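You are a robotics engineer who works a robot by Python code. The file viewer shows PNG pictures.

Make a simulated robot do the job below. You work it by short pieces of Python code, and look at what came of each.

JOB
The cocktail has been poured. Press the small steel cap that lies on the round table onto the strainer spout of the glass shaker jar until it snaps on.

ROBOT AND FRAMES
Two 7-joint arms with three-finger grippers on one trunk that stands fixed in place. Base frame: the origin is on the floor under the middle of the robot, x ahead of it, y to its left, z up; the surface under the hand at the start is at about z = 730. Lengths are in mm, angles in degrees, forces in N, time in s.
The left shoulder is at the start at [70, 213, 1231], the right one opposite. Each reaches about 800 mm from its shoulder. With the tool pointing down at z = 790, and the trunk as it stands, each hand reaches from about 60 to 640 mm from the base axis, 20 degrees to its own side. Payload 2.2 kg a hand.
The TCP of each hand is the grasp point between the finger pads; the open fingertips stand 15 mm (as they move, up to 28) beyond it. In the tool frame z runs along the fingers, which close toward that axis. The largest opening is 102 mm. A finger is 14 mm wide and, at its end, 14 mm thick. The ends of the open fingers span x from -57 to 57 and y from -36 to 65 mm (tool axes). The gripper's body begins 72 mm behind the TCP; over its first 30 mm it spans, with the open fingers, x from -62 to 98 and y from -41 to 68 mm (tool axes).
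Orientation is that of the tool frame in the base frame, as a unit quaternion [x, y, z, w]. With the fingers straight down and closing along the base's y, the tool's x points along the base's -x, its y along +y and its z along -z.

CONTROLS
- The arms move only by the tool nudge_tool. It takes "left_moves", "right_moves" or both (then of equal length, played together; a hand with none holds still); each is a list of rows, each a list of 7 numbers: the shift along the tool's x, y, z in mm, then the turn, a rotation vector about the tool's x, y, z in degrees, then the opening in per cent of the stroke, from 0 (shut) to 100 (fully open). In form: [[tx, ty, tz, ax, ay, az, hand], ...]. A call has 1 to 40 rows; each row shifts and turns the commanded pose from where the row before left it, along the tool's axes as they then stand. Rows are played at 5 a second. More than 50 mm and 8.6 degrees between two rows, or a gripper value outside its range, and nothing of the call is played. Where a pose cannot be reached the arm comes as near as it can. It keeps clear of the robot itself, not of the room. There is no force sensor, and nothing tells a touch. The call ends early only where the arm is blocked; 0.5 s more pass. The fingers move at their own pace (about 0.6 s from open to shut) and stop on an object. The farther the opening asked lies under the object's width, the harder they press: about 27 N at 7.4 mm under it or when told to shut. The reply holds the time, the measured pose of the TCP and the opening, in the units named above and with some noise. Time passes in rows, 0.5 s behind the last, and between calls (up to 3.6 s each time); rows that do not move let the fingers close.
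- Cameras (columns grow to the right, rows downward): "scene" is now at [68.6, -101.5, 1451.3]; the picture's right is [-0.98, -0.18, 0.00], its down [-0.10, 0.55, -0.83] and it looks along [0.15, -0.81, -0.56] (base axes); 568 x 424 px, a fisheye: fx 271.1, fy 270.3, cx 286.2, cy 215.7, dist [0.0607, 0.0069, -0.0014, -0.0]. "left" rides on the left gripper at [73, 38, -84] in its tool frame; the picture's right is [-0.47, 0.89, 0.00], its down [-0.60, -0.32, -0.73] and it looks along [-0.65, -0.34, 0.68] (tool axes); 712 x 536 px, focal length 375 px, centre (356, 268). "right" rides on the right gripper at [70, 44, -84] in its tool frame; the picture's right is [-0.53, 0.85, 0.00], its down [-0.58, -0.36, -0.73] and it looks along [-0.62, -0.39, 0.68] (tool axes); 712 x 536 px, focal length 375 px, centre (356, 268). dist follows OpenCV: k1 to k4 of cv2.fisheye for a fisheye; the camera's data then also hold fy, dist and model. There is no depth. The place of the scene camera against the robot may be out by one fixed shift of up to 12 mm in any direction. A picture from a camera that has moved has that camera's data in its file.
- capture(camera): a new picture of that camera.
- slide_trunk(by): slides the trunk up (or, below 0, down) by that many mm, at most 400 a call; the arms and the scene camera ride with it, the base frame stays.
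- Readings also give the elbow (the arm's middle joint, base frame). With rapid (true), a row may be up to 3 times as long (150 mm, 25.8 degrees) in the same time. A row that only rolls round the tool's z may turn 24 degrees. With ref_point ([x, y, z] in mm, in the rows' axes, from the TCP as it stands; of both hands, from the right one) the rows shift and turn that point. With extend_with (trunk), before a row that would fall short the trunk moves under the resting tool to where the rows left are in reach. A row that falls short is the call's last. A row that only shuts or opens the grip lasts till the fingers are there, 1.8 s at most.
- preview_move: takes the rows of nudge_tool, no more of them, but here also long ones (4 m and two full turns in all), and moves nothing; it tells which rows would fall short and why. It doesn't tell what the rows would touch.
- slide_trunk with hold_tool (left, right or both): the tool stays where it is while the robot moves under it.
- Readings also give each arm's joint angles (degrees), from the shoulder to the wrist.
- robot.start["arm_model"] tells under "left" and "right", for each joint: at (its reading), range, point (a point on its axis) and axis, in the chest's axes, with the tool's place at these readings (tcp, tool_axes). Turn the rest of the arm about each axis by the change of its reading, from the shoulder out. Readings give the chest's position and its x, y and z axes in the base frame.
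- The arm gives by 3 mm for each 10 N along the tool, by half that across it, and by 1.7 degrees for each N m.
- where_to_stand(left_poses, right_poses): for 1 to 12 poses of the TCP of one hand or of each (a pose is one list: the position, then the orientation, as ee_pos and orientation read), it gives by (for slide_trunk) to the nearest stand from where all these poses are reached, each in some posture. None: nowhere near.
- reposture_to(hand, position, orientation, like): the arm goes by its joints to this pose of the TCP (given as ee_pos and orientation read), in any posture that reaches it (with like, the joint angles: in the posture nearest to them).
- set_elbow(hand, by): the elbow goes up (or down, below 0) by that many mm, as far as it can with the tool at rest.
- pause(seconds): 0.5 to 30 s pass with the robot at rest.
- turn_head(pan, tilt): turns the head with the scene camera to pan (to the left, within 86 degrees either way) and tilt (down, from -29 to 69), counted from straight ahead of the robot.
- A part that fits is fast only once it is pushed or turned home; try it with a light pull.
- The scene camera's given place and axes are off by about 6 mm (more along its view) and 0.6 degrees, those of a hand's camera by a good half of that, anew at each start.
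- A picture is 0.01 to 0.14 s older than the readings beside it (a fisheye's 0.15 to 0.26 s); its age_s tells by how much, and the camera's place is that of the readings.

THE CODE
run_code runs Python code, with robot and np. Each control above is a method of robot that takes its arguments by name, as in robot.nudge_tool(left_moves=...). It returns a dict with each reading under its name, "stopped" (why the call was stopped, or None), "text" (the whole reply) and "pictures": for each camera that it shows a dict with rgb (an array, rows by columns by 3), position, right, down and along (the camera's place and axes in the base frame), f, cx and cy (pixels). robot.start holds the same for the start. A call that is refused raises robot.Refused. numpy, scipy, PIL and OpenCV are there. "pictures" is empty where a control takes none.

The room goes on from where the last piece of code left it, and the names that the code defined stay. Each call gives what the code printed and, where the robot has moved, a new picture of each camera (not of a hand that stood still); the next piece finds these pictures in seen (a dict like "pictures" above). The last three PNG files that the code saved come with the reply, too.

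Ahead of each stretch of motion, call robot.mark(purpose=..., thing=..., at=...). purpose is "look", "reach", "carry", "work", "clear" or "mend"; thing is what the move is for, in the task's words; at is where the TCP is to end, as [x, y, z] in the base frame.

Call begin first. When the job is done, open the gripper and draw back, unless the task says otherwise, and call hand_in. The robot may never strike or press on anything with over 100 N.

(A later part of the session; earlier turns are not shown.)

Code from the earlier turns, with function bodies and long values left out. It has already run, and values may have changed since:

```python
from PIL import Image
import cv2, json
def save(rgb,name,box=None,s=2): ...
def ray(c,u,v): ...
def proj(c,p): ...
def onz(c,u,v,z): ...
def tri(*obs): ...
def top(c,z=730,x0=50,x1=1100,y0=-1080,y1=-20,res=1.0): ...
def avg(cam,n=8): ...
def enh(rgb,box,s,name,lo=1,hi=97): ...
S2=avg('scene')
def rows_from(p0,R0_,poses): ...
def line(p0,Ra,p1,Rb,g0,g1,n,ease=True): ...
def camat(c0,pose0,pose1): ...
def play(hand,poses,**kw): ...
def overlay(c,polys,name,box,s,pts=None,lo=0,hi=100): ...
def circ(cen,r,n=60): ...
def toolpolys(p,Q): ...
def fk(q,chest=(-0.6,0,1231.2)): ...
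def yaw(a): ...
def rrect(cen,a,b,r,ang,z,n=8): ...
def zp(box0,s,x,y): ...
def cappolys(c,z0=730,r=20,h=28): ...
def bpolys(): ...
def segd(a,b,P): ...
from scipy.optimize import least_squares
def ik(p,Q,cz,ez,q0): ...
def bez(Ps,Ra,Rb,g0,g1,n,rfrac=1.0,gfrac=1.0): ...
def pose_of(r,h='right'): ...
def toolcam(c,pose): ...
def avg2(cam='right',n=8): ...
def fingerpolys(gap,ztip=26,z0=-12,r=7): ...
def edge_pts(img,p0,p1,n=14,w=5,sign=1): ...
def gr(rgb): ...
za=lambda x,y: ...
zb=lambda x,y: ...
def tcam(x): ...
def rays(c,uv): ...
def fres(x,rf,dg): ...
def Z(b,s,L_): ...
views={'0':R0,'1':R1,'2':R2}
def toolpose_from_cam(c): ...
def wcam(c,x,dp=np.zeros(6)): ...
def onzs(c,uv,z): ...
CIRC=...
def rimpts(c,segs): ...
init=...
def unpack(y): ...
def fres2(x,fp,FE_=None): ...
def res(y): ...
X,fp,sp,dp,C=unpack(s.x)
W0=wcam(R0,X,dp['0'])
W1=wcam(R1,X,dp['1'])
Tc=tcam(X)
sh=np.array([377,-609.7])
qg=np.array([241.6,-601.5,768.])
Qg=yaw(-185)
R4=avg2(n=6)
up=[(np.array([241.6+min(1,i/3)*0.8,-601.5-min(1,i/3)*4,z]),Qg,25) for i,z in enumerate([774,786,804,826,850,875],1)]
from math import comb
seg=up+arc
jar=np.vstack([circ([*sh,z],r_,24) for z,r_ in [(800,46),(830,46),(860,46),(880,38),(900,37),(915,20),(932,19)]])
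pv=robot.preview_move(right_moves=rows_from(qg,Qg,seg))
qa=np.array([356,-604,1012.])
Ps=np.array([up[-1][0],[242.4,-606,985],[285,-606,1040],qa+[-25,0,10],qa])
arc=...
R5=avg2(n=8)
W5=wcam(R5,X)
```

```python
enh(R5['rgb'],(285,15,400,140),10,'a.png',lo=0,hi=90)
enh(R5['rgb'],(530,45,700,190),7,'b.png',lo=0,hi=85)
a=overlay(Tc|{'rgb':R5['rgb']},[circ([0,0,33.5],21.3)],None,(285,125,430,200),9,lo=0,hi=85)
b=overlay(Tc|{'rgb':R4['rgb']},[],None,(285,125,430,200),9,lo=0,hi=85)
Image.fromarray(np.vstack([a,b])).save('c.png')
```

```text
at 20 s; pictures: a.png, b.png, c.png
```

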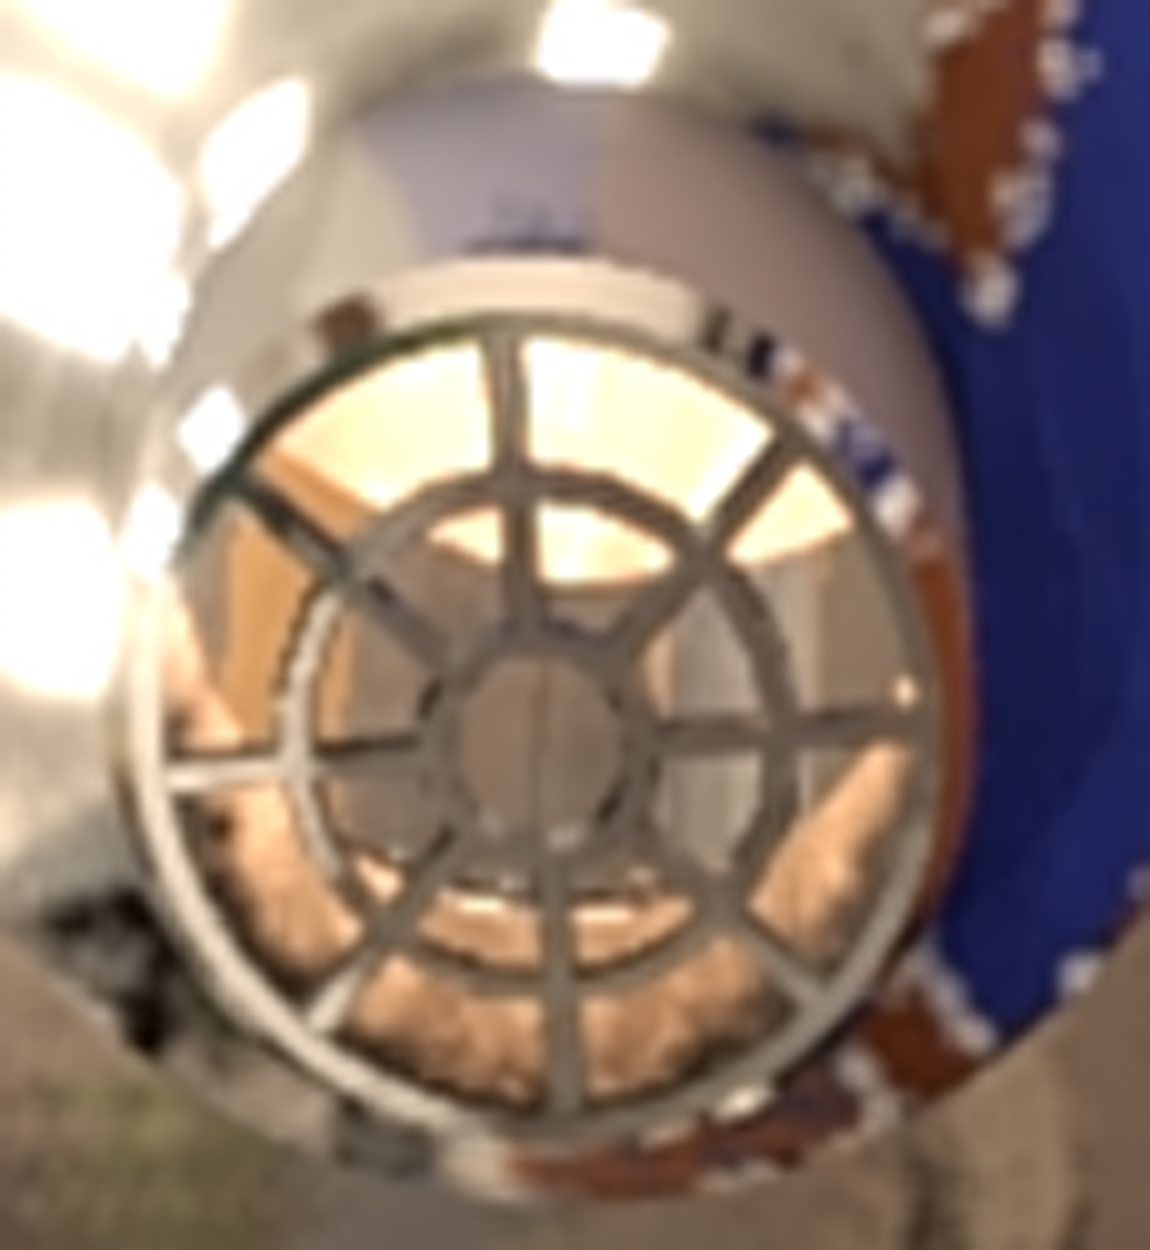

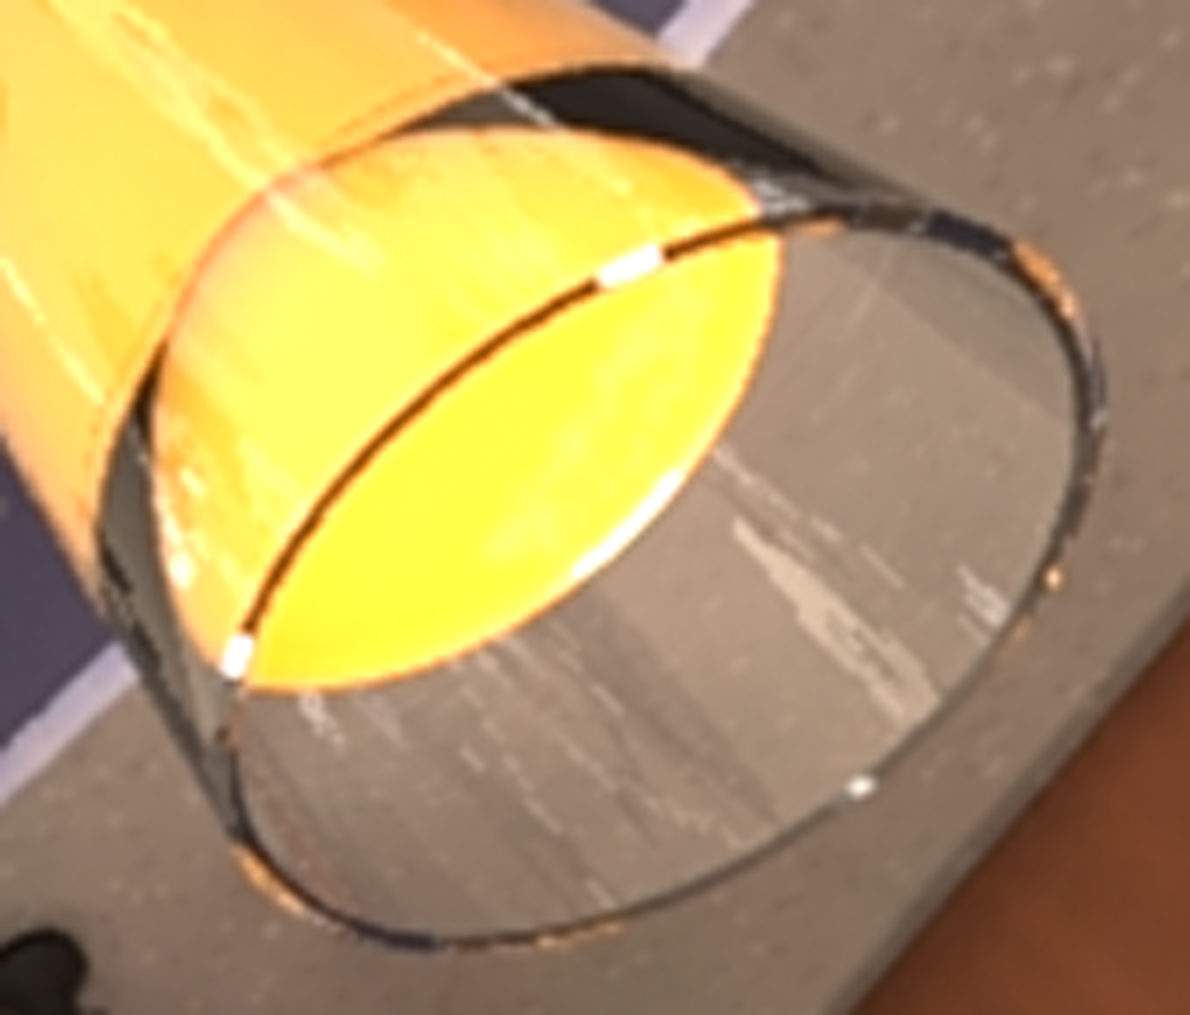

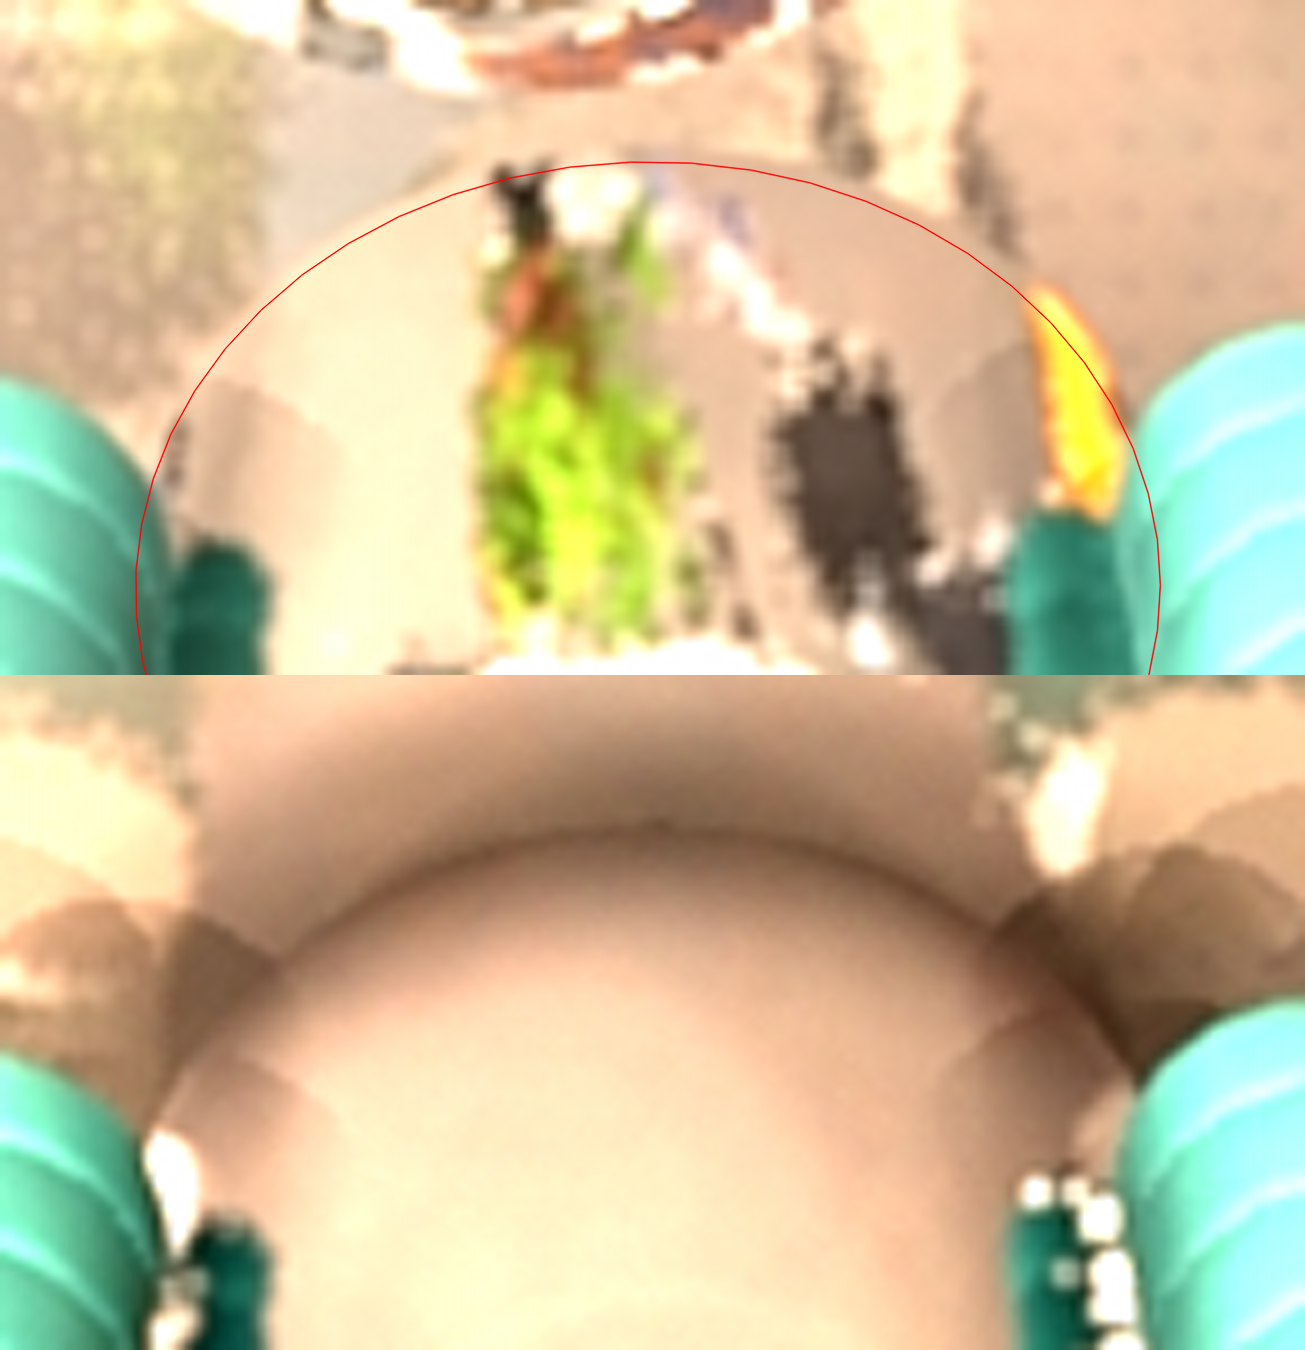

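```python
views['5']=R5
CIRC['glass'].append(('5',Z((530,45),7,[(237,655),(320,510),(450,378),(630,265),(780,222),(900,217),(1040,275),(1090,400),(1065,530),(980,660),(860,787),(700,885),(550,937),(420,942),(280,890),(232,790)])))
CIRC['ring']=[('1',Z((440,10),12,[(655,432),(785,505),(800,662),(697,812),(543,874),(416,808),(398,651),(497,505)])),
              ('5',Z((285,15),10,[(513,485),(706,552),(783,728),(722,912),(558,983),(378,935),(292,768),(350,575)]))]
init['ring']=[377,-610,932,11];names=list(init)
sp5=zp((285,15),10,537,749)
def unpack(y):
    x=y[:6];fp=y[6:10];sp=y[10:13];dp={k:y[13+6*i:19+6*i] for i,k in enumerate(views)};o=13+6*len(views)
    C={n:y[o+4*i:o+4*i+4] for i,n in enumerate(names)};return x,fp,sp,dp,C
def res2(y):
    x,fp,sp,dp,C=unpack(y);W=wcam(R5,x,dp['5'])
    return np.r_[res(y),(proj(W,sp)-sp5)/0.3,(C['ring'][:3]-sp)/0.1]
y0=np.r_[X,fp,sp,np.zeros(24),np.concatenate([init[n] for n in names])]
s=least_squares(res2,y0);X,fp,sp,dp,C=unpack(s.x);sd=np.sqrt(np.diag(np.linalg.inv(s.jac.T@s.jac)));Xs,fps,sps,_,Cs=unpack(sd)
print('cost',s.cost,len(s.fun));print('mount',X.round(2),Xs.round(2));print('spout',sp.round(1),sps.round(1))
for k in dp: print(k,dp[k].round(2))
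for n in names: print(n,C[n].round(1),Cs[n].round(1))
p5=toolpose_from_cam(R5)[0]+dp['5'][:3];print('tool',p5,'spout rel',sp-p5,'cmd for axis on spout',qa+sp-p5)
Tc=tcam(X);W5=wcam(R5,X,dp['5'])
rim=Z((285,125),9,[(660,150),(520,165),(400,207),(280,280),(190,370),(800,168),(930,215),(1040,285),(1110,380)])
for z in (33,34,35,36):
    P_=onzs(Tc,rim,z);f=least_squares(lambda c:np.hypot(*(P_[:,:2]-c[:2]).T)-c[2],[0,0,21]);print(z,f.x.round(2))
overlay(W5,[circ(sp,16.8),circ(sp-[0,0,2],18.3),circ(sp-[0,0,20],19.3),circ(sp-[0,0,34],37)],'a.png',(255,0,425,145),8,lo=0,hi=92)
```

```text
cost 33.1408717842874 383
mount [ 1.71 -0.15  0.34 -0.44  0.02  0.03] [0.56 0.35 2.31 0.08 0.09 0.08]
spout [ 377.1 -609.5  931.3] [0.5 0.5 2.4]
0 [-0.47 -0.23  0.3  -0.02 -0.02 -0.05]
1 [-0.26  0.01 -0.3  -0.    0.04 -0.  ]
2 [ 0.78  0.63 -0.89  0.03 -0.01  0.03]
5 [-0.05 -0.41  0.86 -0.04  0.04  0.  ]
glass [ 240.3 -714.8  882.3   32.9] [0.7 0.8 2.5 0.2]
navy [ 367.9 -411.4  751.4   18.7] [0.7 0.8 2.7 0.2]
navybase [ 367.9 -411.4  733.2   18.7] [0.8 0.9 2.8 0.4]
mouth [ 226.5 -507.5 1020.4   15.5] [0.8 0.7 2.8 0.8]
capbase [ 241.3 -598.3  733.2   22.3] [0.8 0.6 2.8 0.6]
captop [ 241.3 -598.3  762.6   20.8] [0.8 0.6 3.6 0.5]
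table [ 603.4 -508.8  731.2  492.1] [2.2 1.6 3.2 3.3]
ring [ 377.1 -609.6  931.3   10.4] [0.5 0.5 2.4 0.1]
tool [ 356.31225698 -603.2042903  1011.33321331] spout rel [ 20.75590655  -6.34492551 -80.04500058] cmd for axis on spout [ 376.75590655 -610.34492551  931.95499942]
33 [ 0.15  0.24 21.93]
34 [-0.47 -0.14 22.12]
35 [-1.08 -0.52 22.31]
36 [-1.7 -0.9 22.5]
at 20 s; pictures: a.png
```

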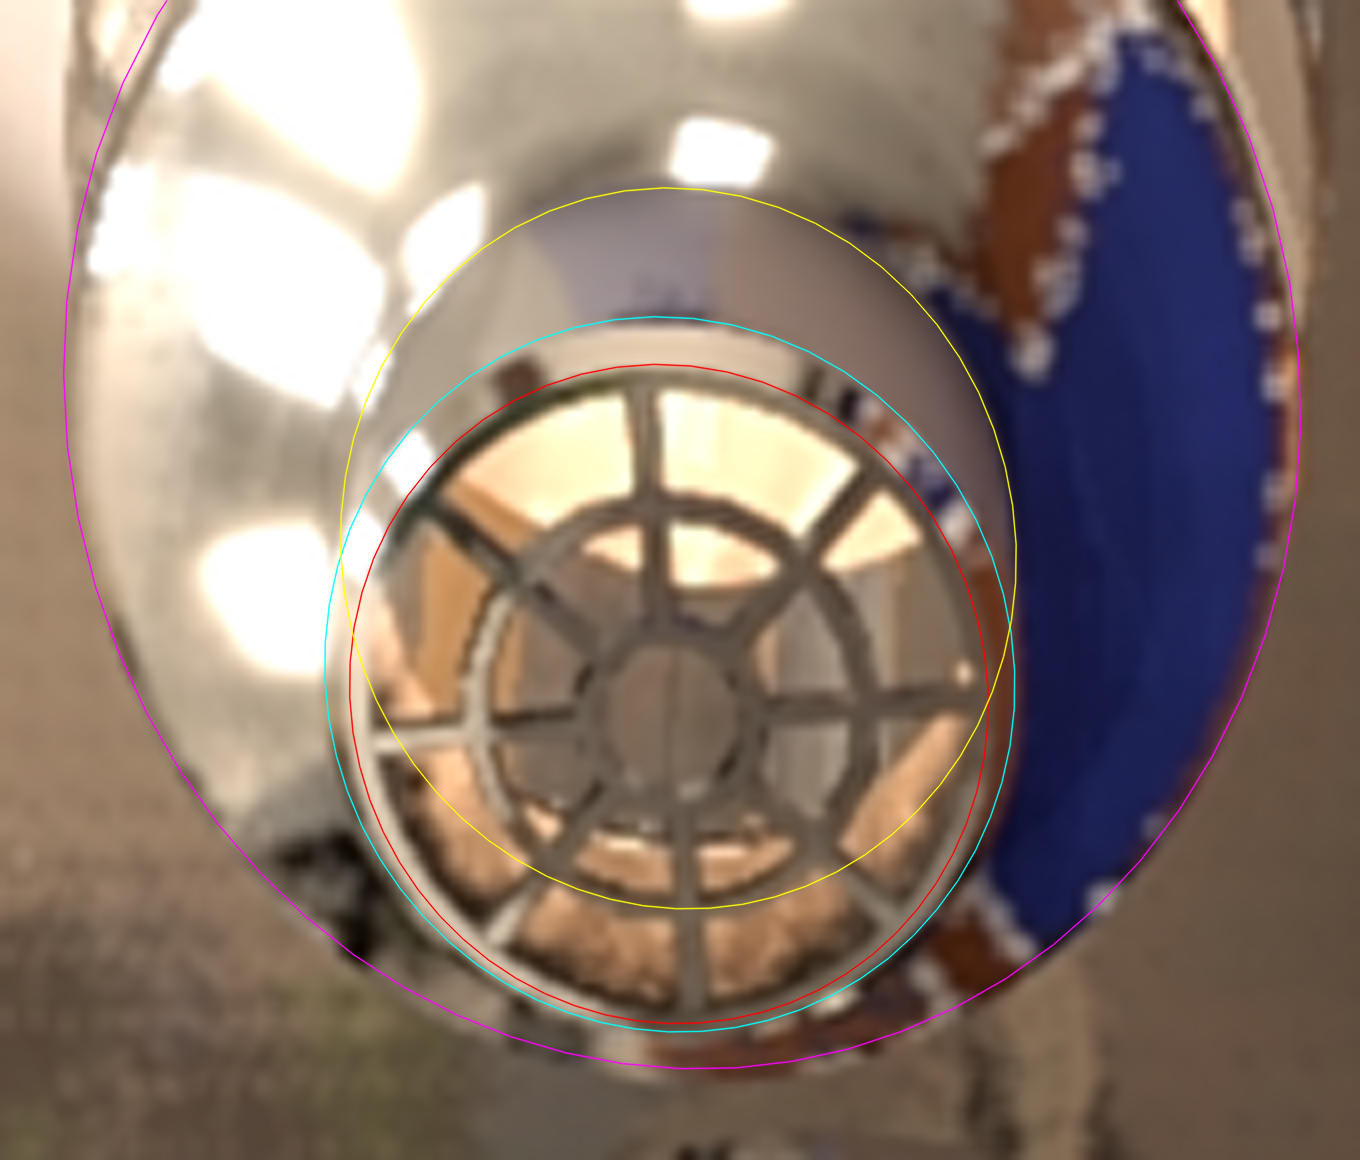

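```python
qb=np.array([376.8,-610.3,970.5])
seg=bez([qa,[372,-609,1005],[376.8,-610.3,990],qb],Qg,Qg,25,25,5)
robot.mark(purpose="carry",thing="small steel cap",at=qb.tolist())
r6=play('right',seg)
R6=avg2(n=8);W6=wcam(R6,X,dp['5']);p6=toolpose_from_cam(R6)[0]+dp['5'][:3];print('tool',p6,'spout rel',sp-p6)
overlay(W6,[circ(sp,16.8),circ(sp-[0,0,2],18.3),circ(sp-[0,0,20],19.3),circ(sp-[0,0,34],37)],'a.png',(255,30,465,210),6.5,lo=0,hi=92)
enh(R6['rgb'],(255,30,465,210),6.5,'b.png',lo=0,hi=92)
```

```text
stopped None t 21.3 [376.9, -609.2, 970.8] [0.999, -0.043, 0.001, 0.001] gap 40.4 [44.2, 85.3, -48.8, 72.0, -92.0, 84.6, -9.6] elbow [115.6, -510.9, 1208.5] chest [-0.2, -0.7, 1230.2]
cmd [ 376.8 -610.3  970.5] err [0.1 1.1 0.3] [-0.12 -0.11  0.07]
dict_keys(['stopped', 'text', 'taken', 'pictures'])
tool [ 376.46688029 -609.38924491  971.03788806] spout rel [  0.60128324  -0.1599709  -39.74967534]
at 21 s; pictures: scene, right, a.png, b.png
```

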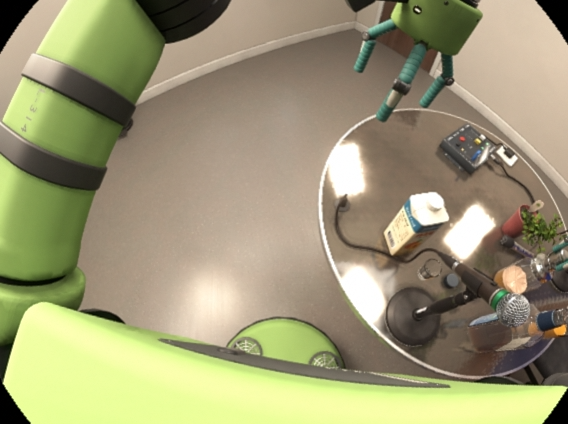

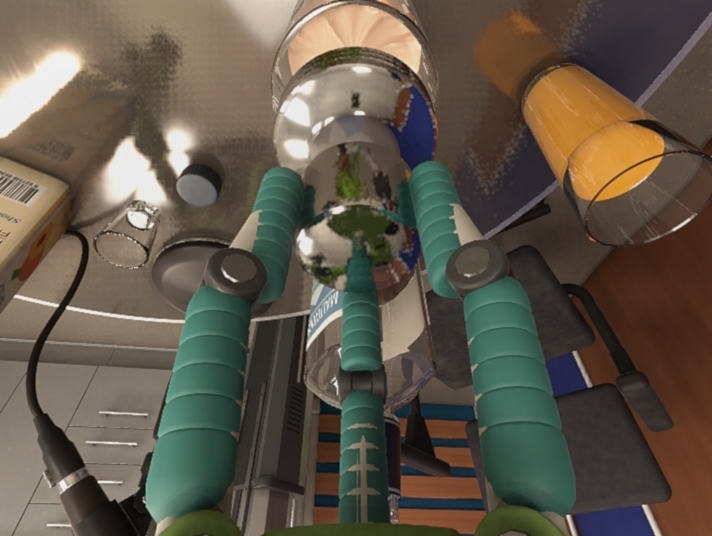

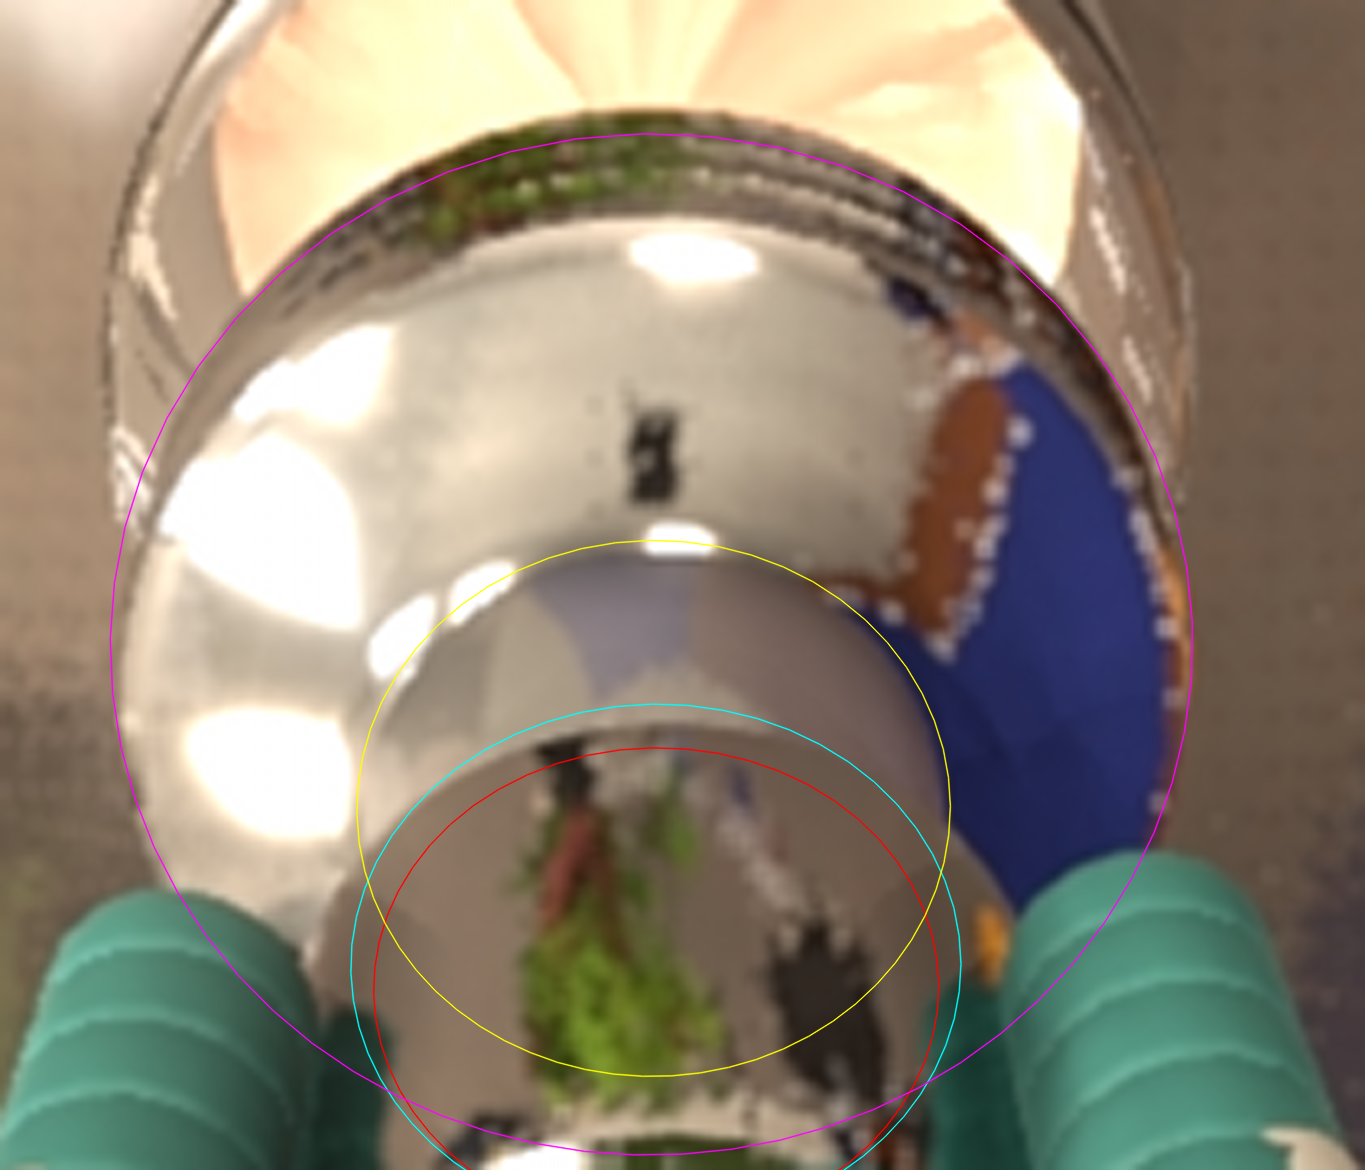

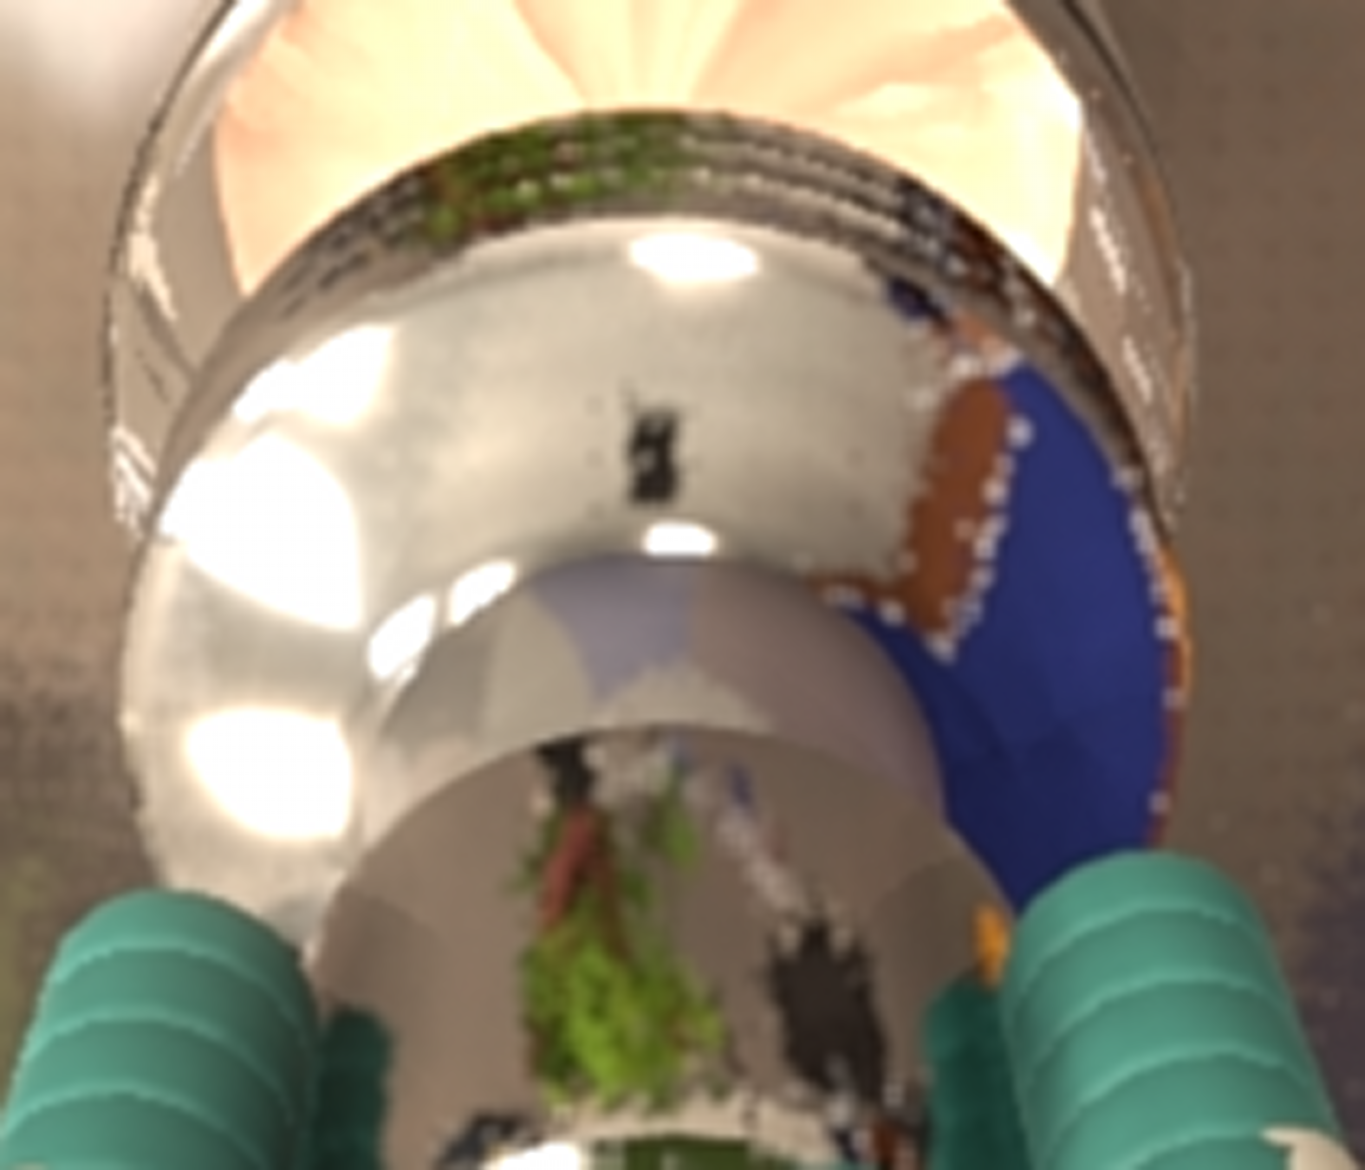

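```python
xy=[377.1,-610.4]
seg=[(np.array([*xy,z]),Qg,25) for z in (966,961,956,951,946,942,938)]
robot.mark(purpose="work",thing="small steel cap onto the strainer spout",at=[*xy,946])
r7=play('right',seg)
R7=avg2(n=8);W7=wcam(R7,X,dp['5']);p7=toolpose_from_cam(R7)[0]+dp['5'][:3];print('tool',p7,'spout rel',sp-p7)
overlay(W7,[circ(sp-[0,0,20],19.3),circ(sp-[0,0,34],37),circ(p7-[0,0,33.5],22)],'a.png',(245,30,475,310),4.5,lo=0,hi=92)
```

```text
stopped None t 23.1 [376.9, -610.5, 941.3] [0.999, -0.044, 0.001, 0.001] gap 40.4 [41.4, 83.8, -50.3, 70.3, -91.6, 80.2, -10.1] elbow [118.8, -513.0, 1203.5] chest [-0.7, 1.3, 1230.8]
cmd [ 377.1 -610.4  938. ] err [-0.2 -0.1  3.3] [-0.12 -0.11 -0.04]
dict_keys(['stopped', 'text', 'taken', 'pictures'])
tool [ 375.70314371 -609.42942494  940.78537324] spout rel [ 1.36501982 -0.11979087 -9.49716052]
at 23 s; pictures: scene, right, a.png
```

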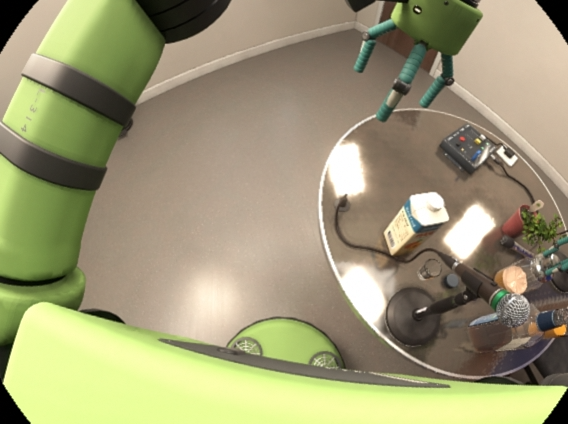

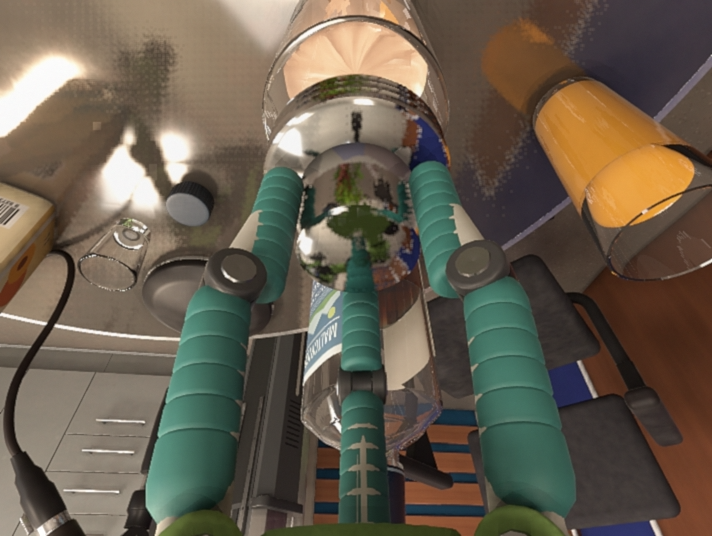

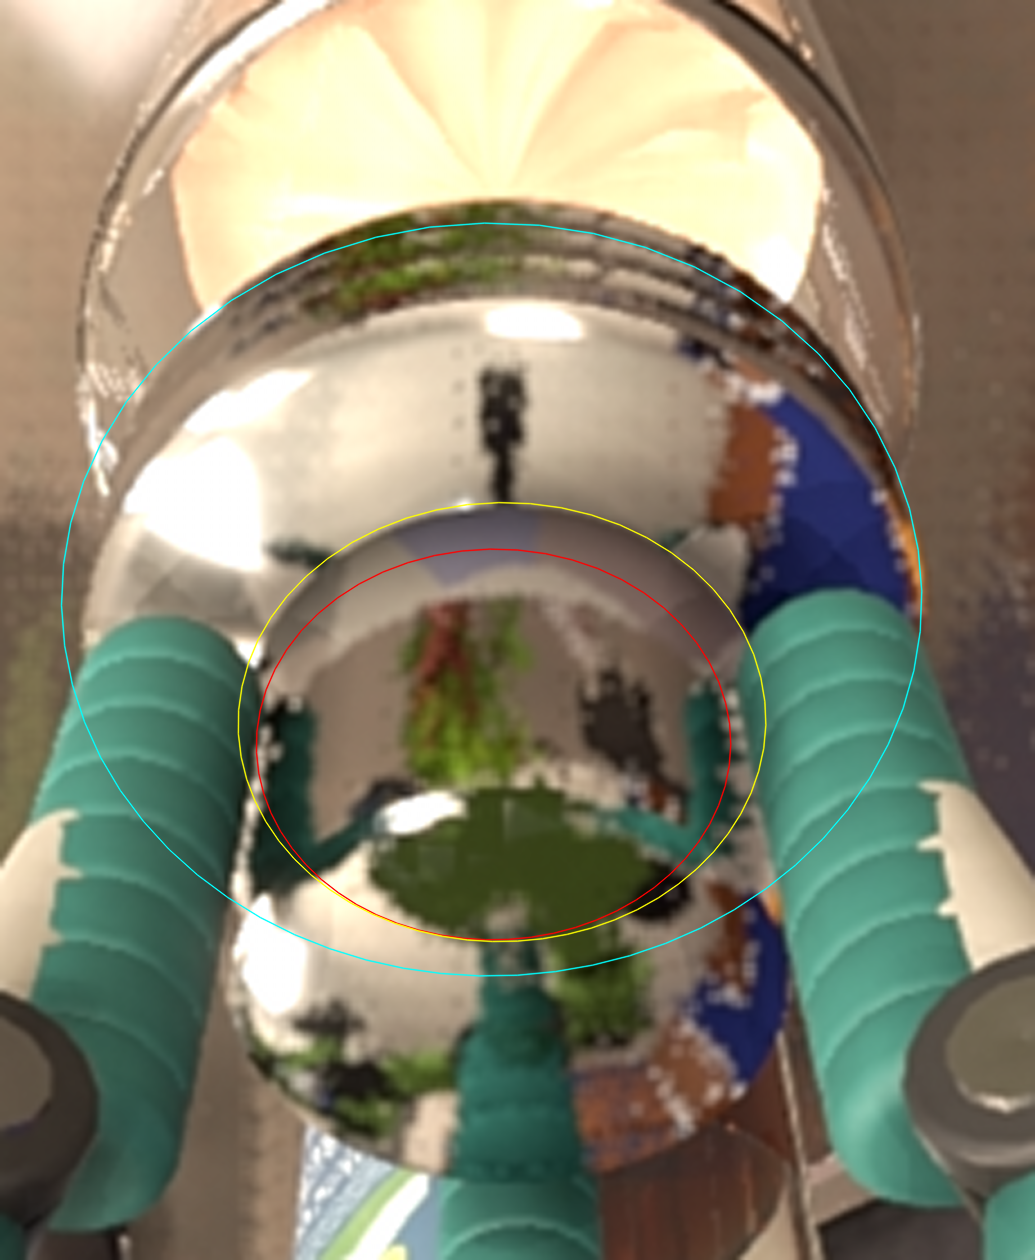

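```python
seg=[(np.array([*xy,z]),Qg,25) for z in (935,932,930)]
robot.mark(purpose="work",thing="small steel cap onto the strainer spout",at=[*xy,940])
r8=play('right',seg)
R8=avg2(n=8);W8=wcam(R8,X,dp['5']);p8=toolpose_from_cam(R8)[0]+dp['5'][:3];print('tool',p8,'spout rel',sp-p8)
a=overlay(W7,[],None,(245,30,475,310),4,lo=0,hi=92);b=overlay(W8,[],None,(245,30,475,310),4,lo=0,hi=92)
Image.fromarray(np.hstack([a,b])).save('a.png')
def shift(A,B_,box):
    g=lambda c:np.asarray(c['rgb'],np.float32).mean(-1)
    t=g(A)[box[1]:box[3],box[0]:box[2]];m=20;im=g(B_)[box[1]-m:box[3]+m,box[0]-m:box[2]+m]
    k=4;t=cv2.resize(t,None,fx=k,fy=k,interpolation=cv2.INTER_CUBIC);im=cv2.resize(im,None,fx=k,fy=k,interpolation=cv2.INTER_CUBIC)
    r_=cv2.matchTemplate(im,t,cv2.TM_CCOEFF_NORMED);i=np.unravel_index(r_.argmax(),r_.shape);return (i[1]/k-m,i[0]/k-m,round(float(r_.max()),3))
boxes={'lid edge':(320,68,390,104),'cap rim':(325,135,390,152),'cap top':(315,200,400,245),'navy':(163,178,215,228),'glass':(530,72,610,120)}
for k,b in boxes.items(): print(k,shift(R7,R8,b))
```

```text
stopped None t 24.0 [377.1, -610.6, 941.0] [0.999, -0.043, 0.002, 0.004] gap 40.4 [41.3, 83.6, -50.3, 69.9, -91.7, 79.7, -10.3] elbow [118.2, -510.3, 1201.1] chest [-1.6, 2.0, 1231.0]
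cmd [ 377.1 -610.4  930. ] err [ 0.  -0.2 11. ] [-0.47 -0.21  0.07]
dict_keys(['stopped', 'text', 'taken', 'pictures'])
tool [ 377.42406544 -610.29254761  941.94527335] spout rel [ -0.35590191   0.7433318  -10.65706062]
lid edge (np.float64(0.0), np.float64(0.5), 0.987)
cap rim (np.float64(0.0), np.float64(0.0), 0.991)
cap top (np.float64(-0.25), np.float64(-0.25), 0.972)
navy (np.float64(0.5), np.float64(2.25), 0.997)
glass (np.float64(-0.25), np.float64(2.25), 0.997)
at 24 s; pictures: scene, a.png
```

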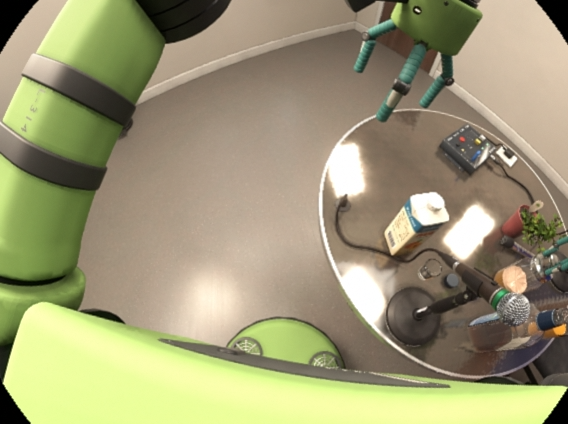

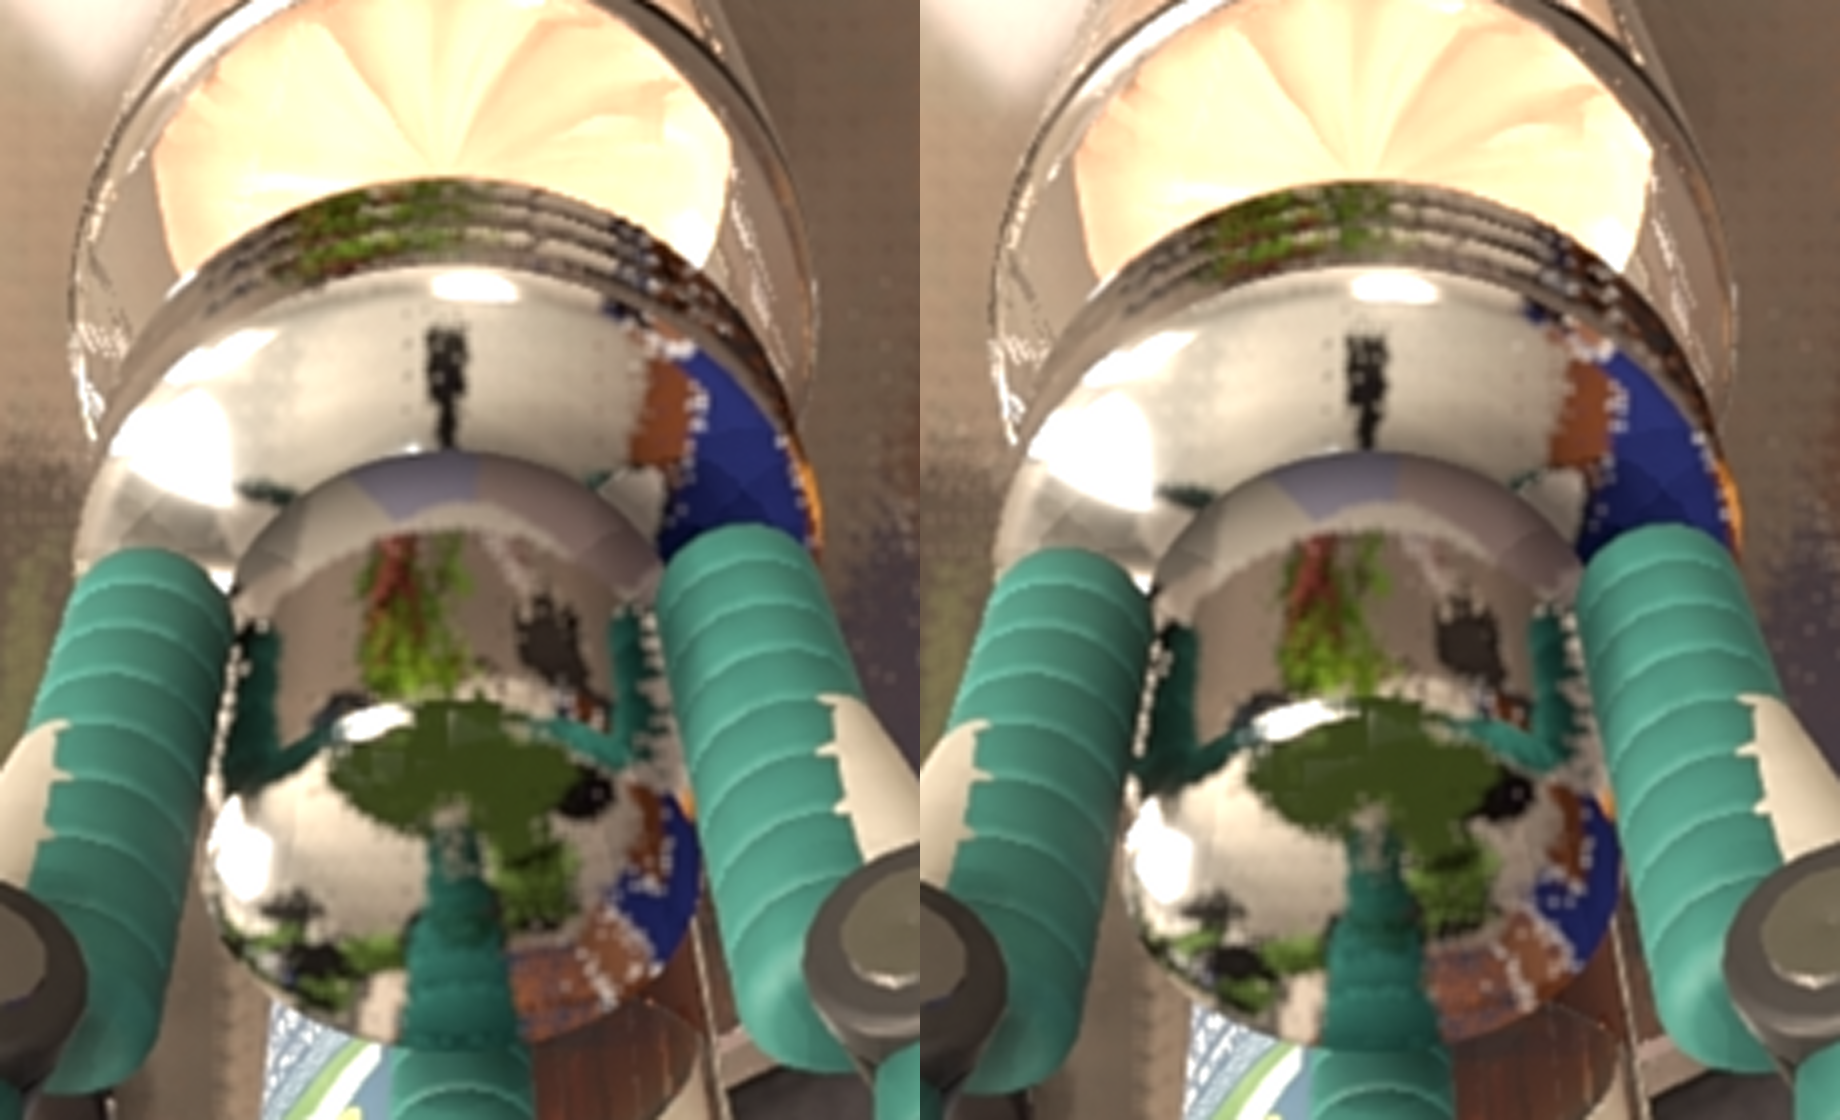

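```python
seg=[(np.array([*xy,z]),Qg,25) for z in (937,942,945.5)]
robot.mark(purpose="work",thing="small steel cap, light pull to try the snap",at=[*xy,945])
r9=play('right',seg)
R9=avg2(n=8);W9=wcam(R9,X,dp['5']);p9=toolpose_from_cam(R9)[0]+dp['5'][:3];print('tool',p9)
a=overlay(W7,[],None,(245,0,475,300),4,lo=0,hi=92);b=overlay(W9,[],None,(245,0,475,300),4,lo=0,hi=92)
Image.fromarray(np.hstack([a,b])).save('a.png')
for k,b in boxes.items(): print(k,shift(R7,R9,b))
```

```text
stopped None t 25.0 [377.5, -610.8, 941.6] [0.999, -0.043, 0.0, 0.0] gap 40.4 [41.6, 84.1, -50.1, 70.8, -91.6, 80.6, -9.9] elbow [118.2, -512.3, 1205.5] chest [2.1, -1.2, 1229.8]
cmd [ 377.1 -610.4  945.5] err [ 0.4 -0.4 -3.9] [0.   0.   0.07]
dict_keys(['stopped', 'text', 'taken', 'pictures'])
tool [ 378.14384695 -610.11558127  943.37899624]
lid edge (np.float64(0.25), np.float64(-1.5), 0.984)
cap rim (np.float64(0.0), np.float64(-1.25), 0.979)
cap top (np.float64(-0.25), np.float64(0.0), 0.958)
navy (np.float64(0.5), np.float64(-0.75), 0.997)
glass (np.float64(-1.75), np.float64(0.5), 0.995)
at 25 s; pictures: scene, left, a.png
```

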